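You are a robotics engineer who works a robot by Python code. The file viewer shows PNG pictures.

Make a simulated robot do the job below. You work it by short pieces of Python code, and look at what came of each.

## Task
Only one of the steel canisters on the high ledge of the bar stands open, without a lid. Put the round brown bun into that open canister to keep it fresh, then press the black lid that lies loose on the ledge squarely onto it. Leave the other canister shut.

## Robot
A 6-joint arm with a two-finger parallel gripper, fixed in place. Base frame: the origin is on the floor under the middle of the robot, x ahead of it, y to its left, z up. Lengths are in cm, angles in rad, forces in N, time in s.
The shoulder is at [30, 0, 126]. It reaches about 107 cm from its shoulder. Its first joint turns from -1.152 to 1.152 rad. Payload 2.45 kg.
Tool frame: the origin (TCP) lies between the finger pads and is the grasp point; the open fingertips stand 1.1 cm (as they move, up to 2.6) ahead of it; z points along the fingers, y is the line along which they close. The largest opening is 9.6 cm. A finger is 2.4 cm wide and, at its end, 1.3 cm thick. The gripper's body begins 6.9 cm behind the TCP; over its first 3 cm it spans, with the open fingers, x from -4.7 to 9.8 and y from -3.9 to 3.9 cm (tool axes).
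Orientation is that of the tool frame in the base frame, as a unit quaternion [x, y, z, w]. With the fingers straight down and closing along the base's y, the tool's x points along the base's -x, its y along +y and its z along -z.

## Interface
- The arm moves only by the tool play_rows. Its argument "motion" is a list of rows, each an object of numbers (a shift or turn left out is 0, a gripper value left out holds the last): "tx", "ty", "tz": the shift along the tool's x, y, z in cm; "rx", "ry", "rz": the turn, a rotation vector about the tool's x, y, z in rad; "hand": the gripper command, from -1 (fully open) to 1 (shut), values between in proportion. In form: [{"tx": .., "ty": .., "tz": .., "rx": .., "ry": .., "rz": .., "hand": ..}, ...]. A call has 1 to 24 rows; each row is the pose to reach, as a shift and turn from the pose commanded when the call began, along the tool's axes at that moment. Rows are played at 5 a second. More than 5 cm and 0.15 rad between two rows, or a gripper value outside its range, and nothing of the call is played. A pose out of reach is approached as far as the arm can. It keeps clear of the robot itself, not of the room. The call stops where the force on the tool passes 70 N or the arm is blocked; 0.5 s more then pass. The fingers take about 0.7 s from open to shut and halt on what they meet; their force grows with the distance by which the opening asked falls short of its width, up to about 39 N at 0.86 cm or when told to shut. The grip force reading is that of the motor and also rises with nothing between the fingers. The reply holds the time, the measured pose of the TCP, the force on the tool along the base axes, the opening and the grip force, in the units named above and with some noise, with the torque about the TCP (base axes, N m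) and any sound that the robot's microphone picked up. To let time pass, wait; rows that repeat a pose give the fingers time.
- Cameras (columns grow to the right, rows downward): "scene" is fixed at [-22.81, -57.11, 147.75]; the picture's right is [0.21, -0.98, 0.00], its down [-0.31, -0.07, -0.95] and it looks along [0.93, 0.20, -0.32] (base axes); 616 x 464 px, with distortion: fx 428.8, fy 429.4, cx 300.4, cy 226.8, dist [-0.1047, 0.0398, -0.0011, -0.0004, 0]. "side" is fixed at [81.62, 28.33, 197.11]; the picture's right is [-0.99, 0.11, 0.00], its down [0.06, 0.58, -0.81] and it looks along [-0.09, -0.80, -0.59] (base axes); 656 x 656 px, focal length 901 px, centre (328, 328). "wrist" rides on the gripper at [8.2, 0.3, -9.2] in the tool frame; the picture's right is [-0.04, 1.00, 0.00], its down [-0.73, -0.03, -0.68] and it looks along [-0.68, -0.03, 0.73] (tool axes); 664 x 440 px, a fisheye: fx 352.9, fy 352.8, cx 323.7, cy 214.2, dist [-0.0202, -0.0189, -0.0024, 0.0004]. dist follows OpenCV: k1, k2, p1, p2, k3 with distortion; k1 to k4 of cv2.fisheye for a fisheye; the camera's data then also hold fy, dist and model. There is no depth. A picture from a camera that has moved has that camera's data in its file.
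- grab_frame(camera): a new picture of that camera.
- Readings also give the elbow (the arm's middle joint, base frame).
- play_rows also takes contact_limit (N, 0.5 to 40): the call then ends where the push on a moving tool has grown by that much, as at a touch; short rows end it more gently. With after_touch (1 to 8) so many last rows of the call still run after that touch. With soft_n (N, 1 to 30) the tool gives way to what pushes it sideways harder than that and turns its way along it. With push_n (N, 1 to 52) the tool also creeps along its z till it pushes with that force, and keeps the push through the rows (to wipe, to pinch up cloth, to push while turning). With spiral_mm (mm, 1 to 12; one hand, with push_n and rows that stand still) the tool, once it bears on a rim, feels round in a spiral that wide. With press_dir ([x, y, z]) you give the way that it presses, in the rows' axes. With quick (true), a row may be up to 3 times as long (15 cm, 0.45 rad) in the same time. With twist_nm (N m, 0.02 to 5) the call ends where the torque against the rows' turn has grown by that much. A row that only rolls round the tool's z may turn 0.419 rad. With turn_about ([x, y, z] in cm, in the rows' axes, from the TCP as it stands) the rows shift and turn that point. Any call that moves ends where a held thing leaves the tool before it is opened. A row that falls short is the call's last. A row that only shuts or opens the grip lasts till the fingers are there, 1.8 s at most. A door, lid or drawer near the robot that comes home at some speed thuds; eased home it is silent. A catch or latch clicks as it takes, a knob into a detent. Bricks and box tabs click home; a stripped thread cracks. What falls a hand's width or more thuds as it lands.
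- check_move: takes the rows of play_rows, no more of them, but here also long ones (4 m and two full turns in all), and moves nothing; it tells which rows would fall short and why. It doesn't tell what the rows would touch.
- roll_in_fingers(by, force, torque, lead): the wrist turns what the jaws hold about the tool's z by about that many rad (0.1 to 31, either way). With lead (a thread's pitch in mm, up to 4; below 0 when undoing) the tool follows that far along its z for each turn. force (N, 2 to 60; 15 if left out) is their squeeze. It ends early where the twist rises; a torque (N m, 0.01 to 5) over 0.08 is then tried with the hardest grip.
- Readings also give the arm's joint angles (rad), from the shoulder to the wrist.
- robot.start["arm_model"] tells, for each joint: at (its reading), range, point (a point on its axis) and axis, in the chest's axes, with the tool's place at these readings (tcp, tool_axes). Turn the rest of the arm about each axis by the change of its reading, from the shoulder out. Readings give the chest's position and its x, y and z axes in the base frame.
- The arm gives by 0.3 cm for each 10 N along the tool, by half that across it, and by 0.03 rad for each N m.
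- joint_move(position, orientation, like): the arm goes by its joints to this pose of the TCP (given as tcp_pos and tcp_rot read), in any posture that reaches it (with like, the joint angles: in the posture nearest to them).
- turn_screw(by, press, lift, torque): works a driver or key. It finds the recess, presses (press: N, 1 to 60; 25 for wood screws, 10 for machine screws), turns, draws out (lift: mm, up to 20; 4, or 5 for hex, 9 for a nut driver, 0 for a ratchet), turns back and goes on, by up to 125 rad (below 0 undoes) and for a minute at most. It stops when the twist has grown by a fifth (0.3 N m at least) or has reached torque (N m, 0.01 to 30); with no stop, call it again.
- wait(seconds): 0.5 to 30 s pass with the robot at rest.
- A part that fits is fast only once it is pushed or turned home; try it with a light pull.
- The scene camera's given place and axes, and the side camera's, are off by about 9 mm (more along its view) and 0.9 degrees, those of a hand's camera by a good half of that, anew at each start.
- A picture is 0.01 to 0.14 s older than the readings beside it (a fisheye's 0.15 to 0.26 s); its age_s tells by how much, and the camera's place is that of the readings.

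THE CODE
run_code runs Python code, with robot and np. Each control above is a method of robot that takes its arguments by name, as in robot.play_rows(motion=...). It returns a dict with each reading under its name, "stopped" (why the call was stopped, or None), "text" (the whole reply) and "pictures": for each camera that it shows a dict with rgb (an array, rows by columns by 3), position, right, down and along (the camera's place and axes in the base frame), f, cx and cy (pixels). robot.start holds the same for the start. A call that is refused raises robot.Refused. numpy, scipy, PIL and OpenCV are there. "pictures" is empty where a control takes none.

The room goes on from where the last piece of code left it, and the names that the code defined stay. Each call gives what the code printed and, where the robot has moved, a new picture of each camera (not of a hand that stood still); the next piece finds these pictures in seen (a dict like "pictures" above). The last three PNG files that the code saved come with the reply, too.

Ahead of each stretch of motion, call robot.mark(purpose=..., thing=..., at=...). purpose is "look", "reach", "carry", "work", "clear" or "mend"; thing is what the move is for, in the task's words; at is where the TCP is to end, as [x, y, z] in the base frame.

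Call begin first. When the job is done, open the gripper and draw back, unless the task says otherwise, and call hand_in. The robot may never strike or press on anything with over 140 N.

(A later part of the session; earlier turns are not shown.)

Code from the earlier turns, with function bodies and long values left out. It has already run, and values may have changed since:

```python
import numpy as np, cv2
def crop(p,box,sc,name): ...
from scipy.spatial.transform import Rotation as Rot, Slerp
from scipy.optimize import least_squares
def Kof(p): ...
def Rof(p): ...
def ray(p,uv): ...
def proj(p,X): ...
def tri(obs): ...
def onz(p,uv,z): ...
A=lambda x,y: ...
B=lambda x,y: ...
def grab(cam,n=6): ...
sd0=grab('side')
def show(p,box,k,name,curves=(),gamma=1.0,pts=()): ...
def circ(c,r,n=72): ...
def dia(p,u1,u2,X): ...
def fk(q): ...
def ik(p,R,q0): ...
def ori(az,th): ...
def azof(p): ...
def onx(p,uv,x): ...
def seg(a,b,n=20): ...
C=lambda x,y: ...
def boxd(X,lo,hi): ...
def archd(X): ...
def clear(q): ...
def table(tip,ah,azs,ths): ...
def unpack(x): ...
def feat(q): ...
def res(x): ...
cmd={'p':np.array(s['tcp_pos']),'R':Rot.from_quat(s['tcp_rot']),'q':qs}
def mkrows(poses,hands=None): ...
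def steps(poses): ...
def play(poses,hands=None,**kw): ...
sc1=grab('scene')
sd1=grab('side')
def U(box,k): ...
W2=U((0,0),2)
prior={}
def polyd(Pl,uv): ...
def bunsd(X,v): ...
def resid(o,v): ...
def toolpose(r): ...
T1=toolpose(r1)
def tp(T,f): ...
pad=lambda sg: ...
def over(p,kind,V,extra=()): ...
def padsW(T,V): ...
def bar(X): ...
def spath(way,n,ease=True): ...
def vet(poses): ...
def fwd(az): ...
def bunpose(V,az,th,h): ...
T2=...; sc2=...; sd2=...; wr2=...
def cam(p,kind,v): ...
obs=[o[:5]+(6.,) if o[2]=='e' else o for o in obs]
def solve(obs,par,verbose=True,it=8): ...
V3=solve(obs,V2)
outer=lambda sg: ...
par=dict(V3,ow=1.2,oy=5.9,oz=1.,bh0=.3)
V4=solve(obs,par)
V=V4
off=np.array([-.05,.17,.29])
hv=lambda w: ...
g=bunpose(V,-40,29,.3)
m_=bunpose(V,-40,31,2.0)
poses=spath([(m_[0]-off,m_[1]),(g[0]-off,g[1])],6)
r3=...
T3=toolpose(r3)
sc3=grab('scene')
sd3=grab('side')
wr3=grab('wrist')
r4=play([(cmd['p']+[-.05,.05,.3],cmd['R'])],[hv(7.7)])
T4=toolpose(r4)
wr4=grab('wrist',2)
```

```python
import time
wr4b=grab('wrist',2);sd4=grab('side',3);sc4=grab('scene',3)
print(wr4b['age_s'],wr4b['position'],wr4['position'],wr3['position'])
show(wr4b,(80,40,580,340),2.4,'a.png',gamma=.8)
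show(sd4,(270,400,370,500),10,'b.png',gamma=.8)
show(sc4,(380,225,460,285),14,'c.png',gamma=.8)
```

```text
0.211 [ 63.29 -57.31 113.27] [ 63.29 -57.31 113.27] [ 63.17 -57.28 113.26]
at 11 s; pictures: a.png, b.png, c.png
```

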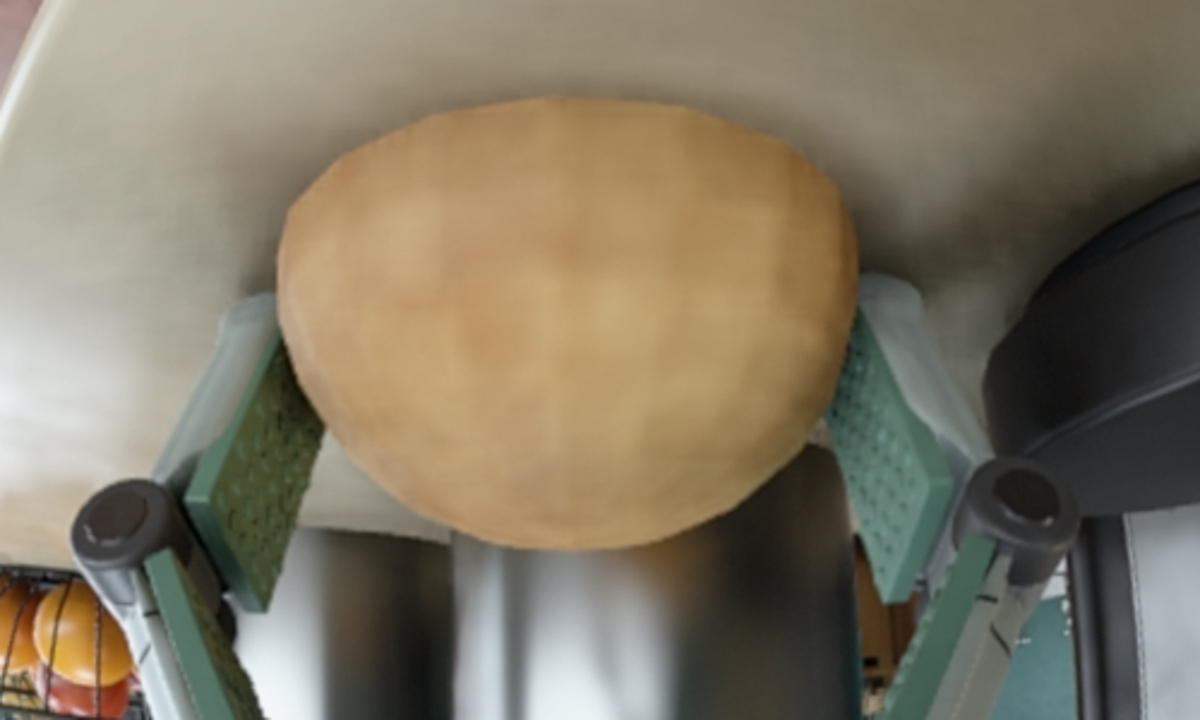

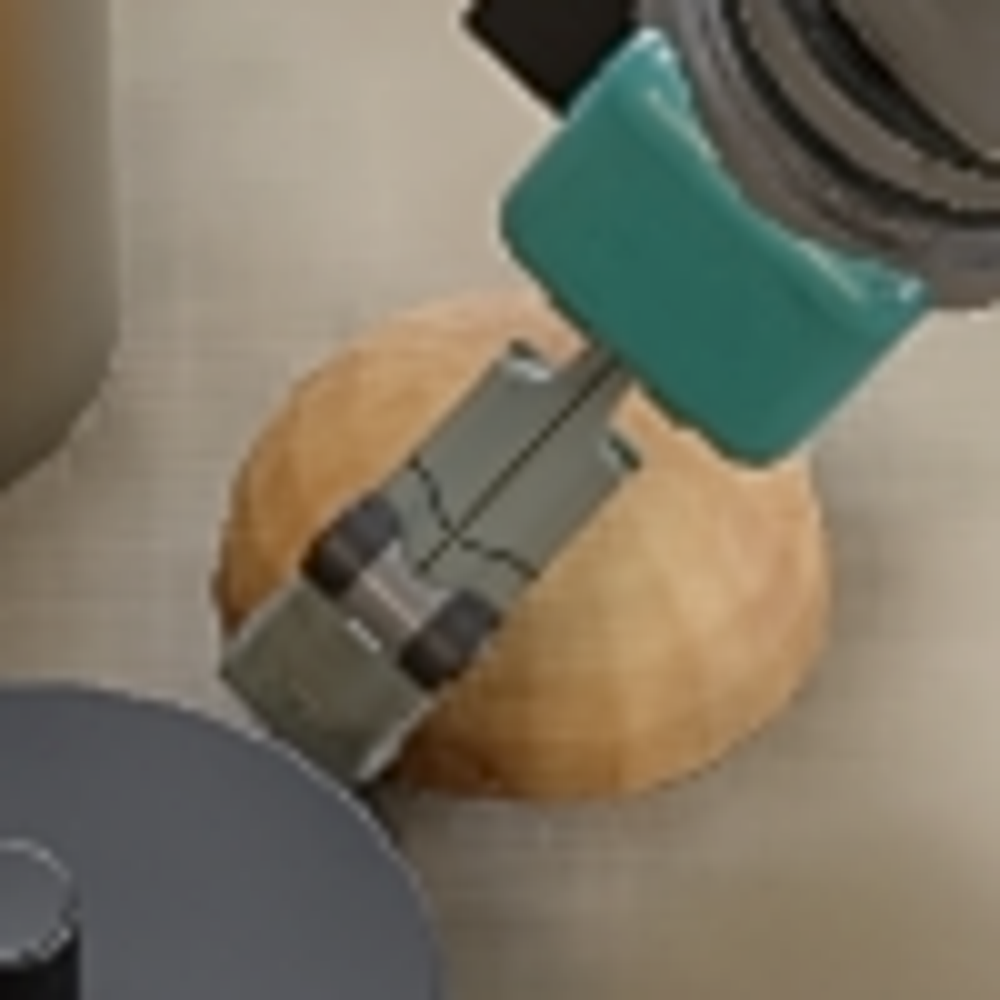

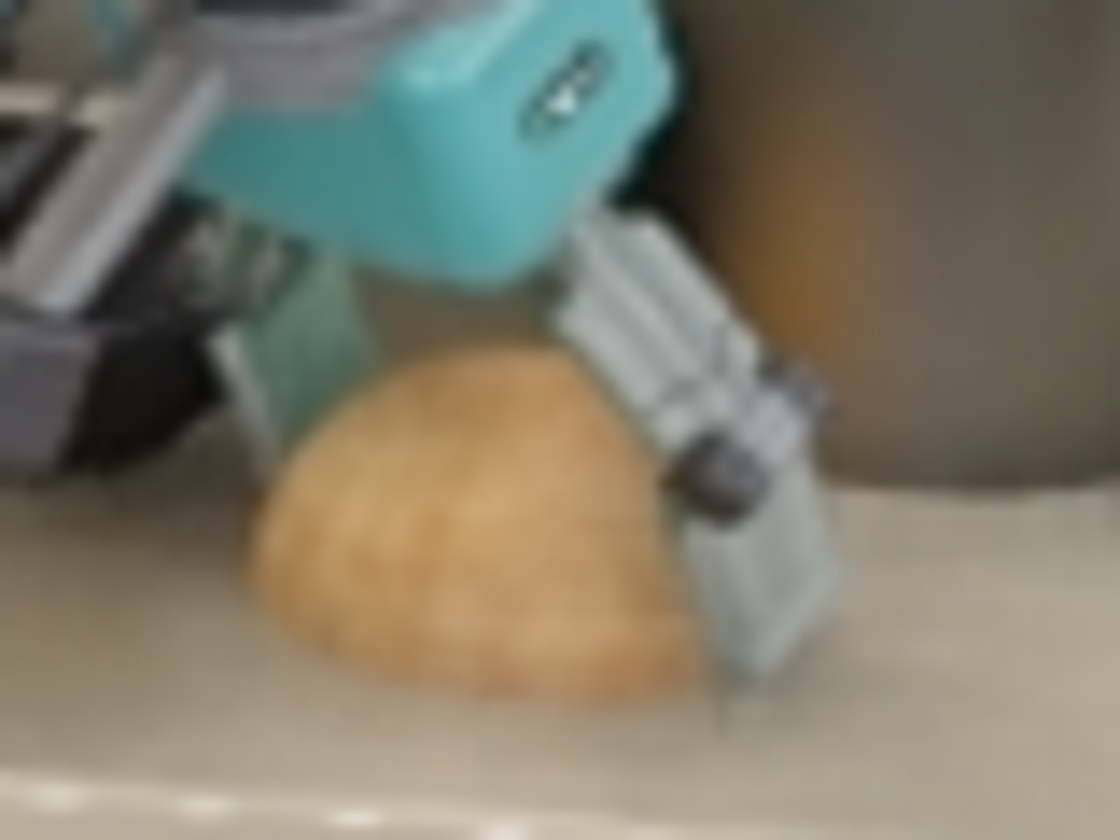

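```python
def intool(p,T,uv,x):
    q=cam(p,'wr',V);o=T[1].inv().apply(q['position']-T[0]);d=T[1].inv().apply(np.atleast_2d(ray(q,uv)))
    return o+d*((x-o[0])/d[:,0])[:,None]
print(intool(wr2,T2,U((110,160),7)([(400,92),(300,135),(268,180),(250,270),(150,450),(45,660)]),1.15))
print(intool(wr2,T2,U((425,155),7)([(300,58),(420,95),(458,150),(475,225),(590,430),(693,630)]),1.15))
print('knuckle',intool(wr2,T2,U((60,140),2.4)([(54,330),(98,317),(1198,312),(1148,293)]),1.45))
print('knuckle@8.04',intool(wr3,T3,W2([(219,530),(257,513),(1060,513),(1018,493)]),1.45))
print('tip@8.04',intool(wr3,T3,W2([(345,347),(926,322),(388,326),(884,308),(332,500),(936,482)]),1.15))
show(sd0,(190,328,290,392),12,'b.png',[(proj(cam(sd0,'sd',V),circ([V['cx'],V['cy'],V['zt']+V['ch']],r_,60)),c_) for r_,c_ in((5.82,'red'),(5.55,'cyan'))],gamma=.6)
```

```text
[[ 1.15  -5.582  1.158]
 [ 1.15  -6.081  0.824]
 [ 1.15  -6.124  0.439]
 [ 1.15  -5.923 -0.304]
 [ 1.15  -5.964 -1.594]
 [ 1.15  -5.987 -2.898]]
[[ 1.15   5.578  1.243]
 [ 1.15   6.175  0.919]
 [ 1.15   6.208  0.435]
 [ 1.15   6.053 -0.184]
 [ 1.15   6.072 -1.666]
 [ 1.15   6.082 -2.899]]
knuckle [[ 1.45  -6.614 -4.087]
 [ 1.45  -5.993 -3.845]
 [ 1.45   6.642 -4.17 ]
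 [ 1.45   6.044 -3.817]]
knuckle@8.04 [[ 1.45  -5.788 -3.563]
 [ 1.45  -5.232 -3.224]
 [ 1.45   5.893 -3.588]
 [ 1.45   5.348 -3.171]]
tip@8.04 [[ 1.15  -5.307  1.093]
 [ 1.15   5.454  1.378]
 [ 1.15  -4.598  1.695]
 [ 1.15   4.738  1.831]
 [ 1.15  -4.26  -2.691]
 [ 1.15   4.316 -2.61 ]]
at 11 s; pictures: b.png
```

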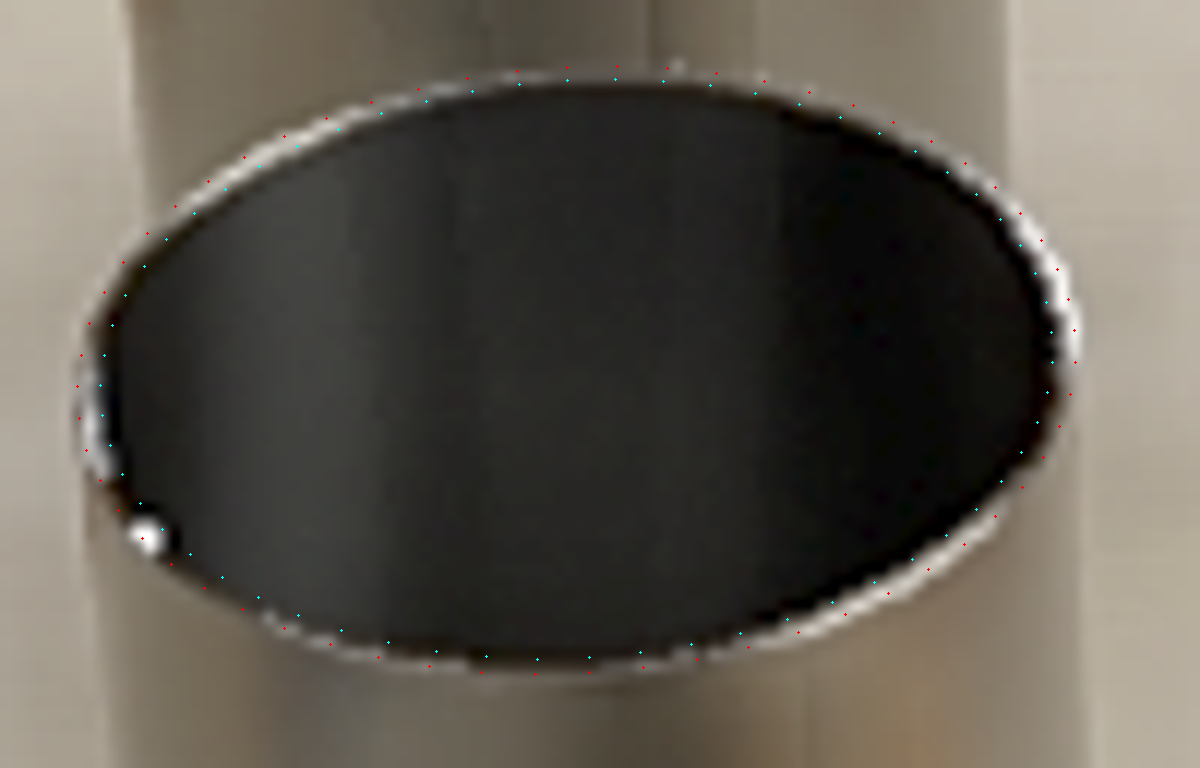

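```python
zr=V['zt']+V['ch']
bun_t=T4[1].inv().apply(np.array([V['bx'],V['by'],V['zt']])-.1*fwd(-40)-T4[0]);bun_t[1]=0;print(bun_t)
def withbun(b,az,th): R=ori(az,th);return np.array(b,float)-R.apply(bun_t),R
way=[withbun([72.2,-65.2,111.5],-41,31.5),withbun([72.5,-65.9,118],-43,38),withbun([74.2,-67.0,122.6],-44,41),withbun([78.5,-69.4,123.9],-44,36),withbun([V['cx'],V['cy'],zr+1.8],-44,29)]
poses=[(cmd['p']+[0,0,.15],cmd['R'])]+spath(way,15);vet(poses)
c=robot.check_move(motion=mkrows(poses));print(c['text'])
if 'every row' in c['text']:
    robot.mark(purpose='carry',thing='round brown bun',at=[float(x) for x in way[-1][0]])
    r5=play(poses,[hv(7.15)]*len(poses));T5=toolpose(r5)
    sc5=grab('scene',3);sd5=grab('side',3);wr5=grab('wrist',3)
    show(wr5,(0,0,664,440),2,'a.png',over(wr5,'wr',V,[circ(T5[0]+T5[1].apply(bun_t),4.37)]),gamma=.8)
    show(sd5,(170,270,330,430),7,'b.png',gamma=.8)
    show(sc5,(390,140,510,270),8,'c.png',gamma=.8)
```

```text
[1.167 0.    1.999]
[ 72.1 -65.1 109.2] [ 1.04  0.92  1.49  0.18 -1.92 -0.24] 0.0 [ 7.9 13.8  0.5]
[ 72.1 -65.1 109.9] [ 1.04  0.93  1.49  0.18 -1.93 -0.24] 0.0 [ 8.  13.7  1.2]
[ 72.1 -65.1 111.2] [ 1.04  0.94  1.5   0.18 -1.94 -0.23] 0.0 [ 8.3 13.5  2.5]
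[ 72.2 -65.1 112.8] [ 1.04  0.96  1.51  0.18 -1.95 -0.22] 0.0 [ 8.5 13.3  4.1]
[ 72.2 -65.2 114.7] [ 1.05  0.98  1.52  0.18 -1.95 -0.21] 0.0 [ 9.  13.1  5.9]
[ 72.1 -65.3 116.8] [ 1.05  1.    1.53  0.19 -1.95 -0.19] 0.0 [ 9.7 13.   8. ]
[ 72.2 -65.6 119.1] [ 1.05  1.02  1.54  0.19 -1.94 -0.18] 0.0 [10.3 12.8 10.3]
[ 72.5 -65.8 121.6] [ 1.05  1.05  1.54  0.2  -1.92 -0.16] 0.0 [10.9 12.5 12.8]
[ 73.2 -66.3 123.9] [ 1.04  1.09  1.52  0.19 -1.9  -0.15] 0.0 [11.2 12.1 15.2]
[ 74.7 -67.2 125.5] [ 1.03  1.14  1.44  0.18 -1.89 -0.14] 0.0 [11.5 11.7 16.7]
[ 76.7 -68.3 126.2] [ 1.01  1.21  1.32  0.16 -1.87 -0.15] 0.0 [11.9 11.9 17.4]
[ 78.6 -69.4 126.2] [ 0.99  1.27  1.18  0.14 -1.84 -0.15] 0.0 [12.9 12.9 17.4]
[ 80.3 -70.3 125.9] [ 0.98  1.32  1.05  0.12 -1.8  -0.15] 0.0 [14.2 14.2 17.1]
[ 81.6 -71.1 125.4] [ 0.97  1.37  0.94  0.11 -1.77 -0.15] 0.0 [15.7 15.7 16.7]
[ 82.7 -71.7 125. ] [ 0.96  1.41  0.83  0.1  -1.73 -0.15] 0.0 [17.2 17.2 16.3]
[ 83.4 -72.1 124.7] [ 0.96  1.45  0.75  0.09 -1.7  -0.15] 0.0 [18.5 18.5 16. ]
[2.537 0.047]
every row is in reach
time_s: 14.7
tcp_pos: [83.4, -72.01, 124.75]
tcp_rot: [0.362, 0.898, -0.093, 0.232]
wrist_force: [-0.7, -0.1, 0.7]
ft_torque: [0.0, 0.02, -0.02]
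width: 7.1
gripper_force: 0.1
joint angles: [0.956, 1.44, 0.0, 0.766, 0.096, -1.709, -0.155]
elbow: [55.63, -36.47, 124.28]
joints allow a turn about the tool's z of: [3.142, -2.793]
chest position: [30.29, -0.16, 125.87]
chest axes: [[1.0, 0.0, -0.0019], [0.0, 1.0, 0.0011], [0.0019, -0.0011, 1.0]]
err [-0.017  0.079  0.036] [ 0.001 -0.     0.002]
at 15 s; pictures: scene, wrist, side, a.png, b.png, c.png
```

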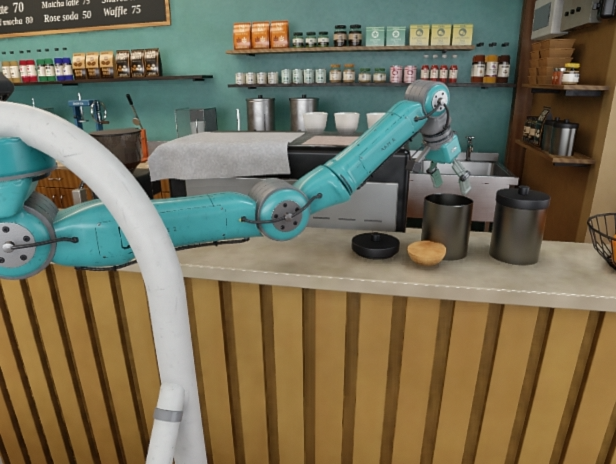

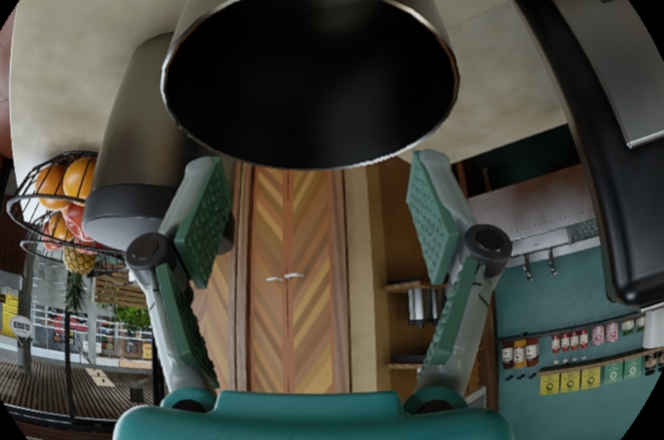

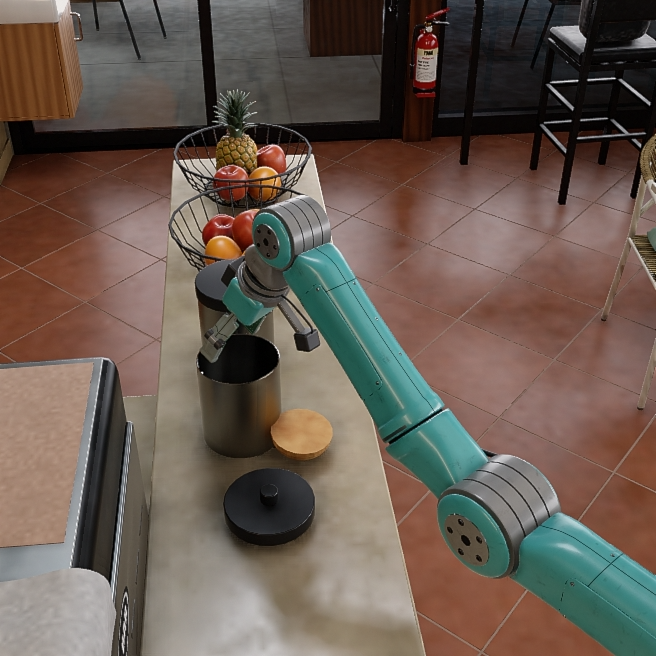

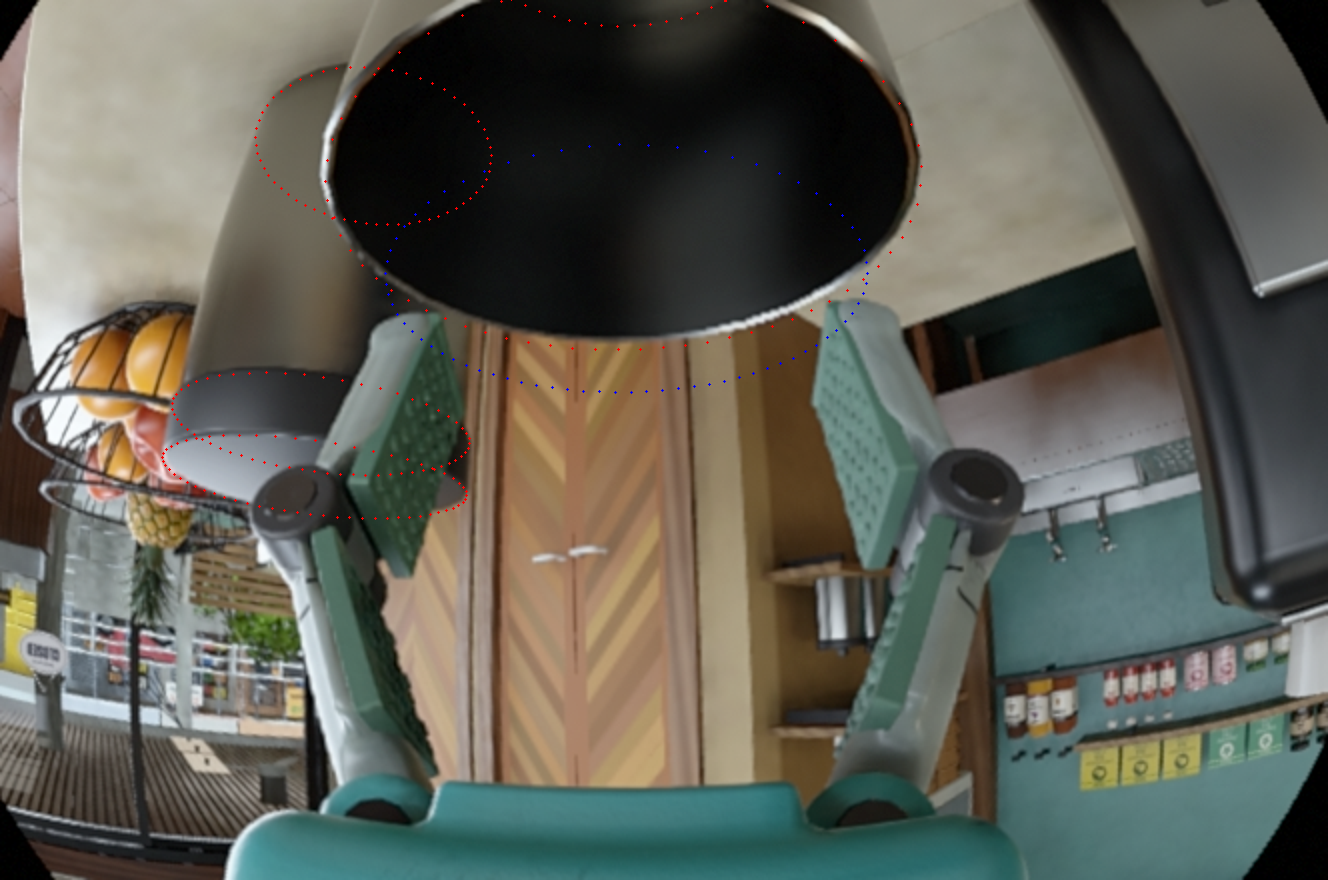

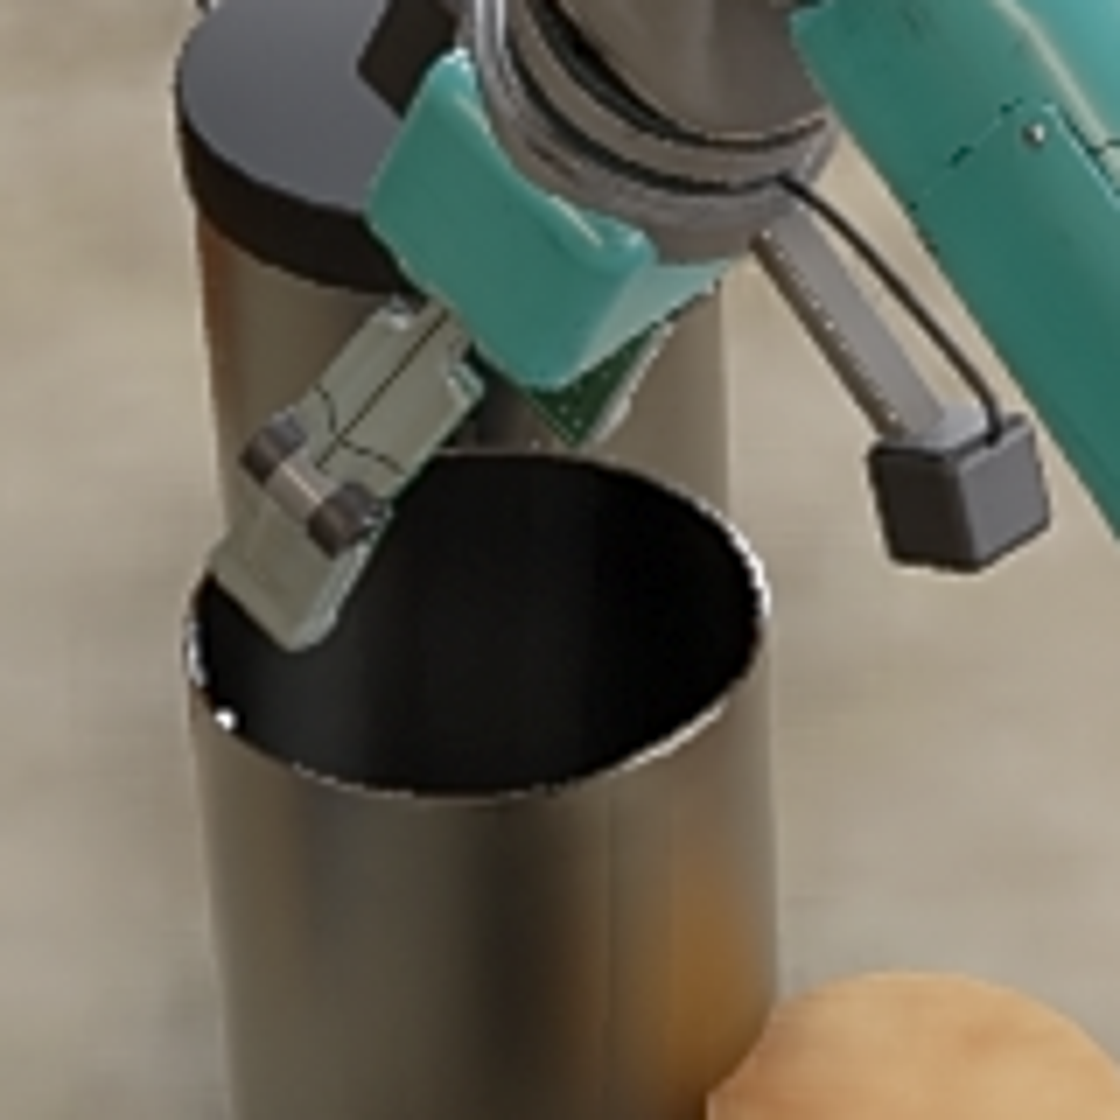

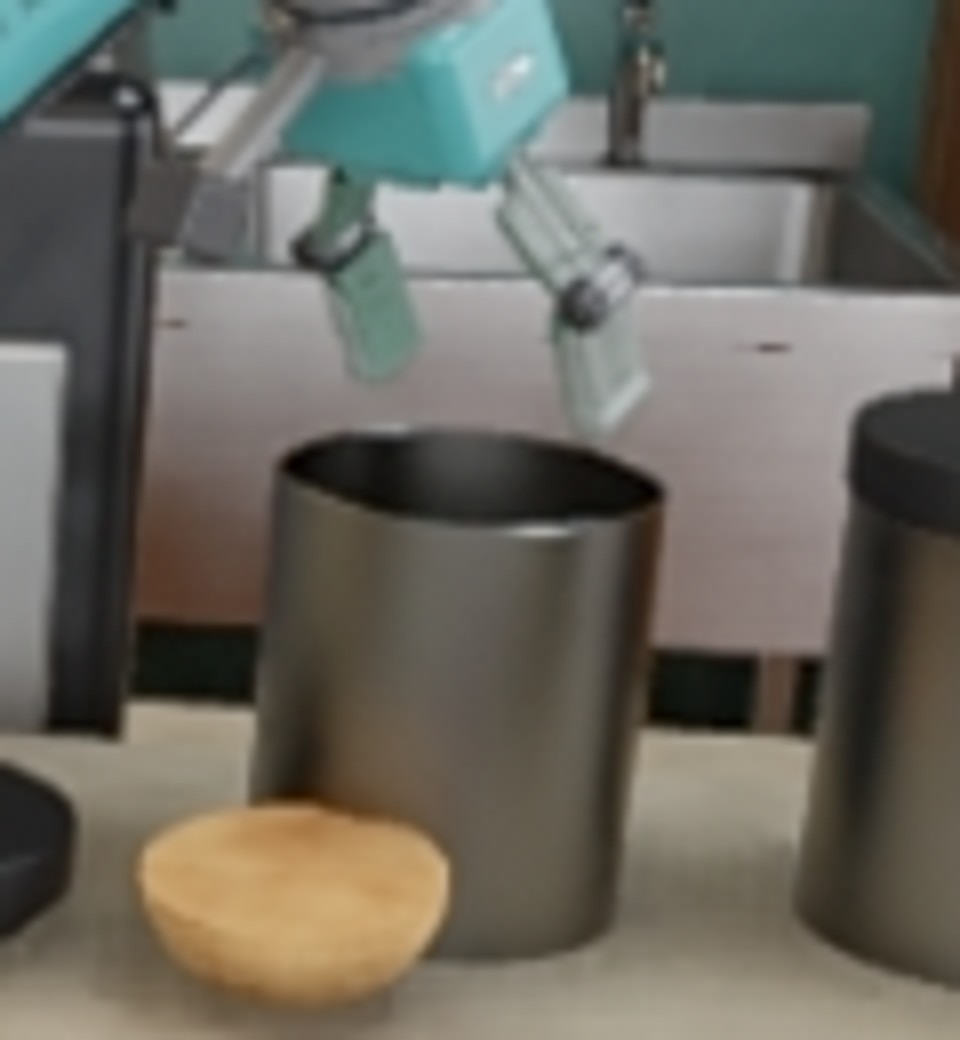

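```python
sc5b=grab('scene',4);sd5b=grab('side',4)
print(np.abs(sd5b['rgbf']-sd5['rgbf'])[400:470,260:340].mean(),np.abs(sd5b['rgbf']-sd5['rgbf'])[560:630,200:280].mean())
show(sd5b,(250,395,350,475),10,'b.png',gamma=.9)
show(sc5b,(395,225,465,280),14,'c.png',gamma=.9)
show(wr5,(140,0,480,200),4,'a.png',gamma=.7)
```

```text
0.47148313492063504 0.4684474206349209
at 15 s; pictures: b.png, c.png, a.png
```

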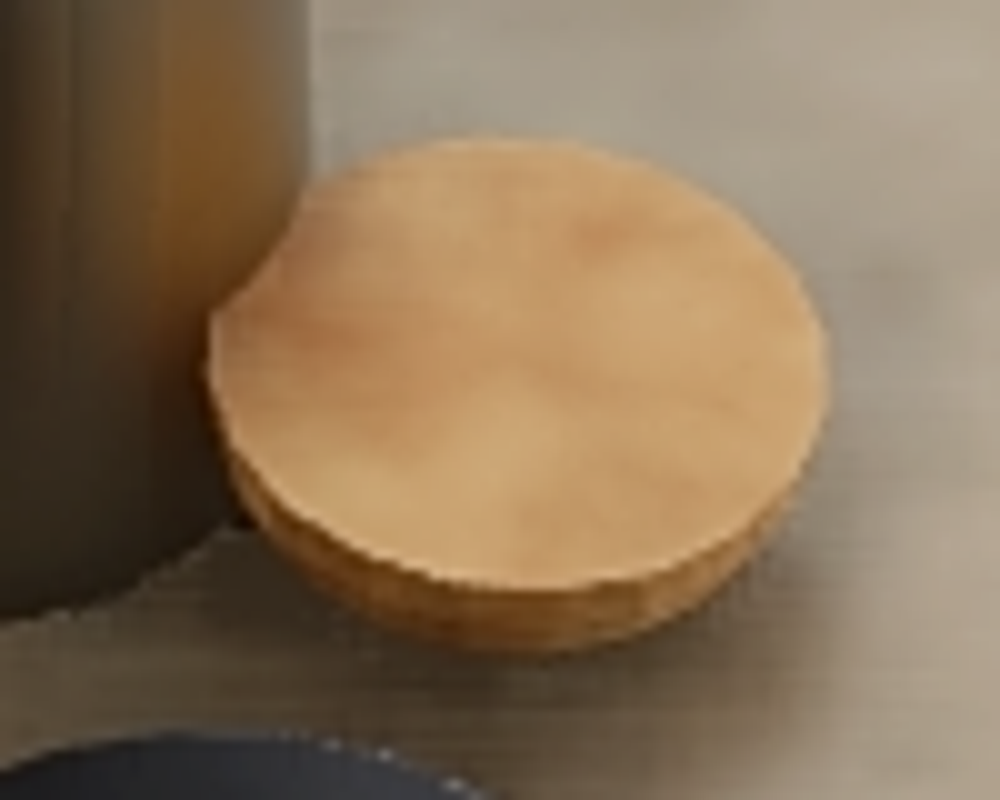

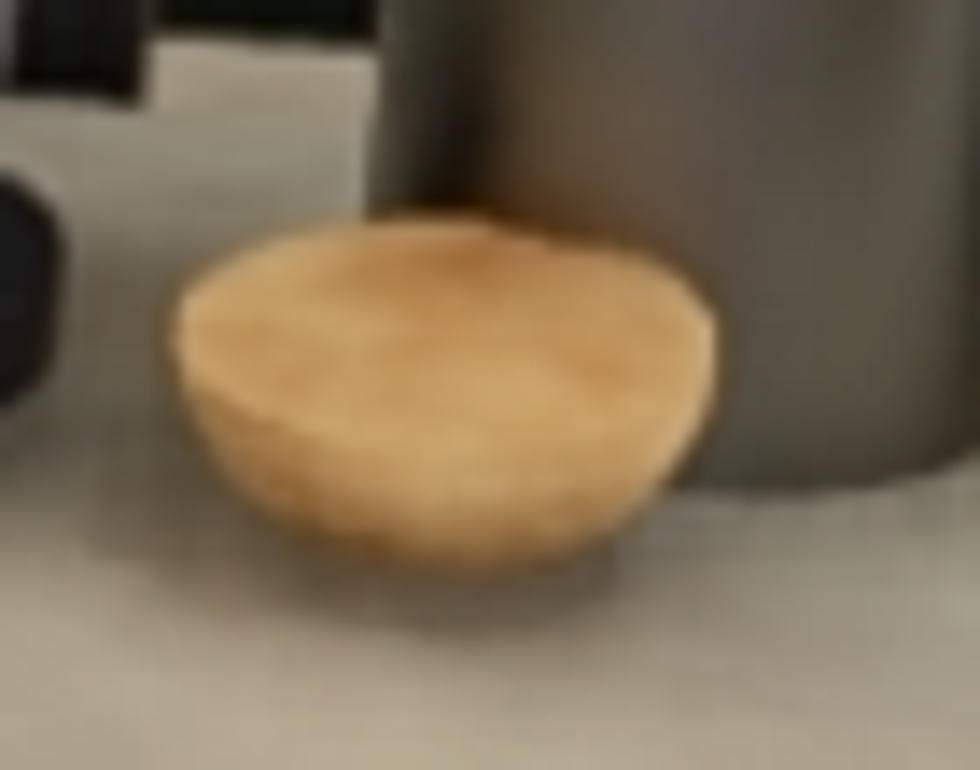

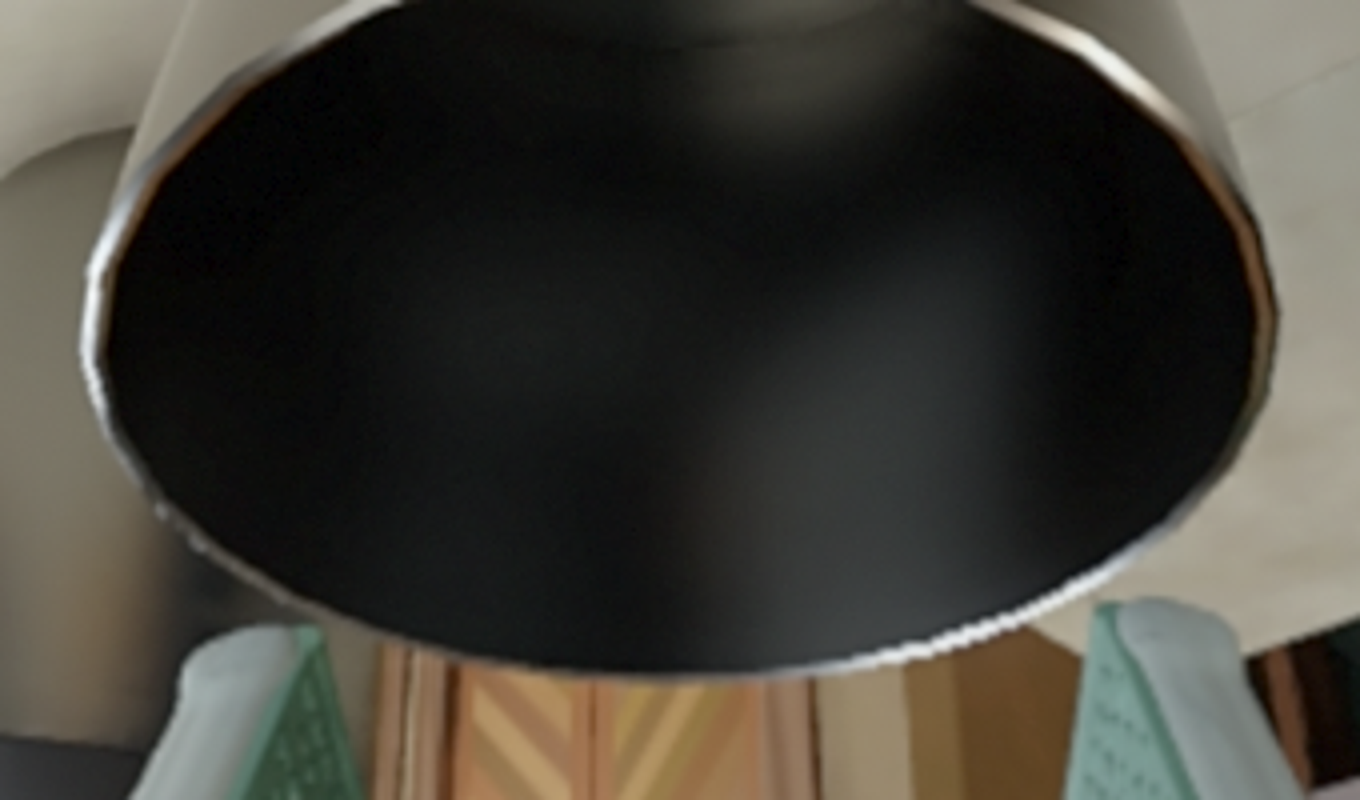

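```python
W4=U((140,0),4)
obs+=[(wr5,'wr','c','rim',W4([(82,330),(95,260),(135,180),(230,72),(340,8),(100,430),(160,522),(280,607),(450,663),(650,684),(850,674),(1030,622),(1180,525),(1262,410),(1279,320),(1255,215),(1180,105),(1090,35)]),.7),
(wr5,'wr','s','rim',W4([(160,70),(1205,70)]),.7),(wr5,'wr','c','foot2',W2([(280,90),(330,67)]),.7),(wr5,'wr','s','foot2',W2([(228,205),(200,310)]),.7),(wr5,'wr','c','l2bot',W2([(215,373),(270,367),(330,375)]),.7)]
V5=solve(obs,V)
bs=U((250,395),10)([(208,370),(245,460),(330,535),(440,582),(540,590),(660,572),(760,510),(820,425),(830,370),(795,280),(710,195),(610,148),(500,135),(400,147),(330,180)])
bc=U((395,225),14)([(175,330),(215,270),(300,232),(400,218),(660,262),(718,340),(270,410),(400,442),(560,440)])
qsd=cam(sd5b,'sd',V5);qsc=cam(sc5b,'sc',V5)
def tcirc(x,n=90): return x[:3]+Rot.from_rotvec([x[4],x[5],0]).apply(circ([0,0,0],x[3],n))
rb=least_squares(lambda x:np.r_[polyd(proj(qsd,tcirc(x)),bs),polyd(proj(qsc,tcirc(x)),bc)],[75,-66,111,4.3,.01,.01]);print(rb.x,rb.fun)
B2=rb.x.copy()
print('to can',np.hypot(B2[0]-V5['cx'],B2[1]-V5['cy']),np.degrees(np.arctan2(V5['cy']-B2[1],V5['cx']-B2[0])),'to lid',np.hypot(B2[0]-V5['lx'],B2[1]-V5['ly']),np.degrees(np.arctan2(V5['ly']-B2[1],V5['lx']-B2[0])))
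d=np.clip(128+2*(wr4b['rgbf']-wr3['rgbf']),0,255).astype(np.uint8);show({'rgb':d},(80,40,580,340),2,'a.png')
d=np.clip(128+2*(sd5b['rgbf']-sd0['rgbf']),0,255).astype(np.uint8);show({'rgb':d},(180,320,380,560),4,'c.png')
show(sd5b,(230,395,350,475),9,'b.png',[(proj(qsd,tcirc(B2)),'blue'),(proj(qsd,circ([V5['cx'],V5['cy'],B2[2]],V5['cr'],120)),'red')])
```

```text
115.71948662489694 0.19240531509636719 zt=106.880(0.04) cx=83.200(0.03) cy=-71.946(0.03) cr=5.777(0.01) ch=13.601(0.02) dx=83.373(0.05) dy=-89.103(0.06) dh=13.607(0.03) lx=80.123(0.05) ly=-54.896(0.04) lr=5.981(0.03) pr=5.051(0.05) ph=0.904(0.04) lh=2.027(0.03) kr=1.185(0.02) kh=1.669(0.06) bx=72.070(0.04) by=-65.005(0.04) ba=4.345(0.02) bh0=0.127(0.06) bb=3.898(0.07) bb2=2.124(0.97) ex=63.530(0.13) tw=1.193(0.01) tz=1.079(0.05) ty=4.841(0.02) bw=1.135(0.01) bz=-3.211(0.05) byy=4.974(0.02) sc0=1.082(0.36) sc1=0.144(0.43) sc2=0.078(0.58) sc3=0.004(0.00) sc4=0.007(0.00) sc5=-0.006(0.00) sd0=-0.336(0.15) sd1=-0.175(0.37) sd2=-0.082(0.59) sd3=-0.004(0.00) sd4=-0.002(0.00) sd5=0.011(0.00) wr0=0.058(0.01) wr1=-0.205(0.03) wr2=0.554(0.07) wr3=-0.007(0.00) wr4=-0.016(0.00) wr5=0.003(0.00) dome=0.164(0.05) lrt=5.914(0.03) scf=0.007(0.01) sdf=-0.000(0.00) wrf=-0.003(0.00) ow=1.249(0.04) oy=5.979(0.10) oz=0.999(0.12)
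[(5, 'wr', 'c', 'rim', 1.0), (13, 'wr', 's', 'lbot', 1.3), (15, 'wr', 's', 'kbot', 1.1), (19, 'wr', 'e', '', 4.9), (31, 'sd', 'e', '', 1.1), (41, 'sc', 'e', '', 1.1), (42, 'wr', 'b', '', 1.2), (49, 'wr', 'c', 'plug', 1.1), (50, 'wr', 'c', 'lbot', 1.3), (53, 'wr', 'e', '', 4.0), (61, 'wr', 's', 'foot2', 1.2)]
[ 74.838 -67.019 110.621   4.423  -0.078  -0.071] [-0.018 -0.004 -0.044  0.28  -0.     0.125 -0.372 -0.014  0.274 -0.282
 -0.052  0.289  0.101  0.075 -0.572  0.02  -0.064  0.164  0.138  0.27
  0.112 -0.272  0.015  0.306]
to can 9.705912530901289 -30.504815878673483 to lid 13.224635251976748 66.44423373211879
at 15 s; pictures: a.png, c.png, b.png
```

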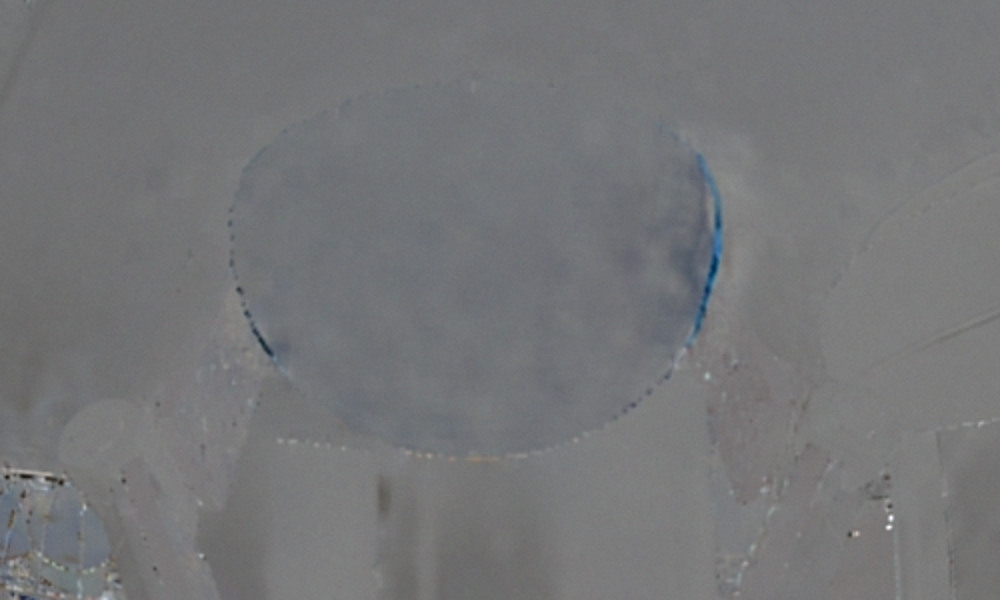

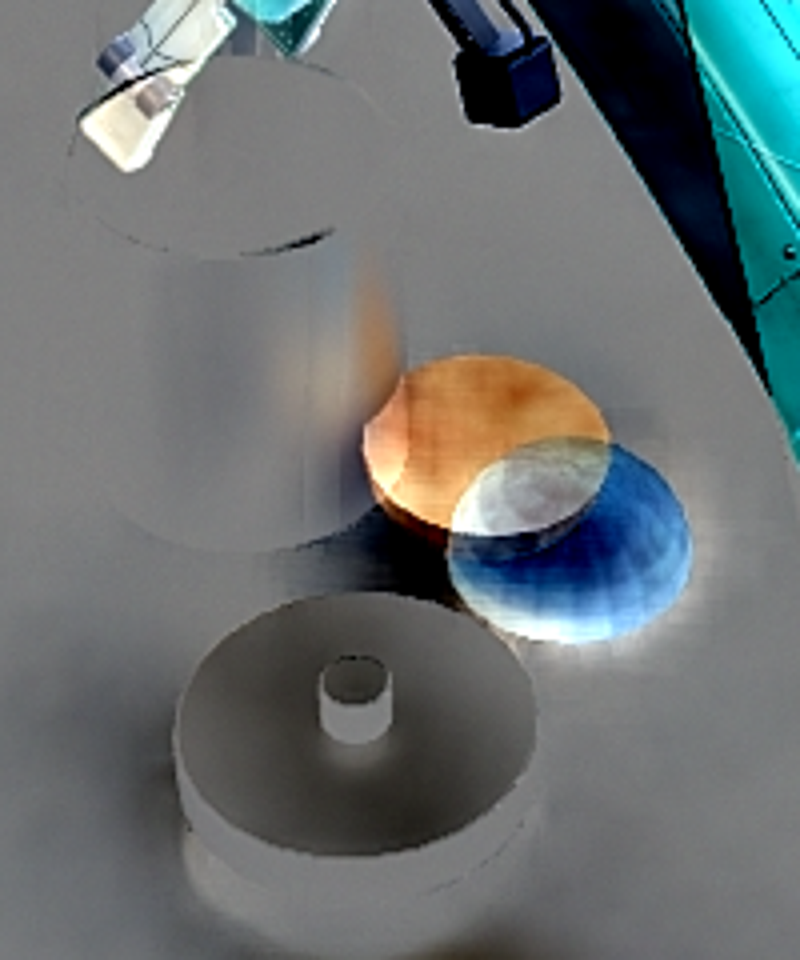

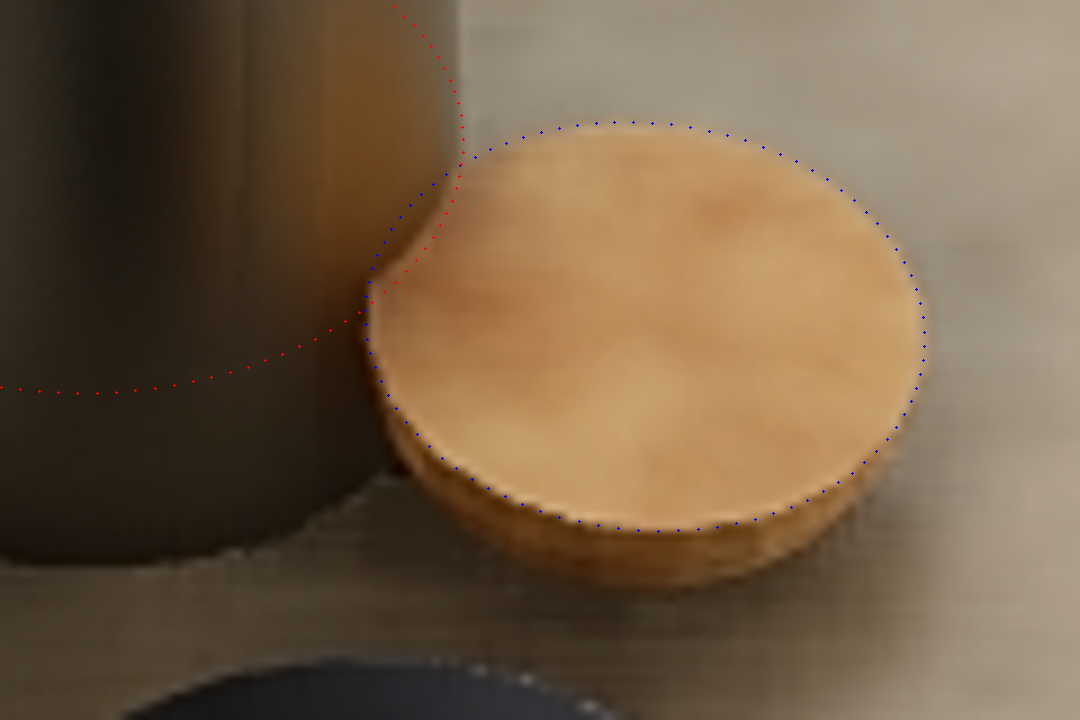

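```python
V=V5;zr=V['zt']+V['ch']
def bunpose2(h,az=-31,th=29,back=0):
    R=ori(az,th);corner=np.array([B2[0]+.1,B2[1]-.1,V['zt']+h])-(.25+back)*fwd(az)
    return corner-R.apply([1.2,0,2.15]),R
g=bunpose2(.7);print(g[0])
way=[(np.array([78.8,-69.3,125.3]),ori(-39,35)),bunpose2(12.5,-34,37,.2),bunpose2(6,-31,32,.3),(g[0]-[0,.1,.1],g[1])]
poses=spath(way,14);vet(poses)
hands=[hv(x) for x in np.interp(range(14),[0,4],[7.6,9.6])]
c=robot.check_move(motion=mkrows(poses));print(c['text'])
if 'every row' in c['text']:
    robot.mark(purpose='mend',thing='round brown bun',at=[float(x) for x in g[0]])
    r6=play(poses,hands);T6=toolpose(r6)
    sc6=grab('scene',3);sd6=grab('side',3);wr6=grab('wrist',3)
    show(wr6,(0,0,664,440),2,'a.png',over(wr6,'wr',V,[tcirc(B2)]),gamma=.8)
    show(sd6,(220,360,380,500),7,'b.png',gamma=.8)
    show(sc6,(380,205,480,290),10,'c.png',gamma=.8)
```

```text
[ 74.73  -66.994 110.042]
[ 82.7 -71.7 124.9] [ 0.96  1.41  0.83  0.11 -1.73 -0.16] 0.0 [17.2 17.2 16.2]
[ 81.7 -71.  125.2] [ 0.97  1.37  0.94  0.13 -1.76 -0.18] 0.0 [15.7 15.7 16.5]
[ 80.4 -70.3 125.4] [ 0.99  1.32  1.05  0.15 -1.8  -0.2 ] 0.0 [14.2 14.2 16.6]
[ 78.9 -69.3 125.3] [ 1.    1.27  1.16  0.19 -1.84 -0.22] 0.0 [13.1 13.1 16.6]
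[ 77.1 -68.3 124.7] [ 1.03  1.21  1.27  0.23 -1.87 -0.24] 0.0 [12.4 12.4 16. ]
[ 75.4 -67.3 123.5] [ 1.05  1.15  1.36  0.27 -1.9  -0.26] 0.0 [12.  12.3 14.7]
[ 74.3 -66.7 121.7] [ 1.06  1.11  1.42  0.29 -1.92 -0.28] 0.0 [11.7 12.6 13. ]
[ 73.9 -66.5 119.6] [ 1.06  1.08  1.42  0.3  -1.93 -0.31] 0.0 [11.3 12.9 10.9]
[ 74.1 -66.6 117.4] [ 1.06  1.06  1.4   0.29 -1.92 -0.33] 0.0 [10.6 12.9  8.7]
[ 74.4 -66.8 115.3] [ 1.06  1.05  1.37  0.28 -1.91 -0.35] 0.0 [ 9.8 12.8  6.6]
[ 74.6 -66.9 113.5] [ 1.05  1.03  1.36  0.27 -1.9  -0.36] 0.0 [ 9.1 12.8  4.7]
[ 74.6 -67.  112. ] [ 1.05  1.02  1.35  0.26 -1.89 -0.37] 0.0 [ 8.5 12.9  3.2]
[ 74.7 -67.1 110.8] [ 1.05  1.01  1.34  0.25 -1.88 -0.37] 0.0 [ 8.1 12.9  2.1]
[ 74.7 -67.1 109.9] [ 1.05  1.    1.34  0.25 -1.87 -0.38] 0.0 [ 7.9 13.   1.2]
[2.292 0.042]
every row is in reach
time_s: 18.5
tcp_pos: [74.75, -67.02, 110.19]
tcp_rot: [0.256, 0.933, -0.067, 0.244]
wrist_force: [0.0, 0.1, 0.8]
ft_torque: [0.02, 0.0, 0.02]
width: 9.59
gripper_force: 0.1
joint angles: [1.049, 0.991, 0.0, 1.351, 0.257, -1.874, -0.377]
elbow: [49.76, -34.24, 104.73]
joints allow a turn about the tool's z of: [3.316, -2.618]
chest position: [30.27, -0.16, 125.87]
chest axes: [[1.0, 0.0, -0.0018], [0.0, 1.0, 0.001], [0.0018, -0.001, 1.0]]
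err [0.02  0.074 0.248] [-0.003 -0.005  0.005]
at 19 s; pictures: scene, wrist, side, a.png, b.png, c.png
```

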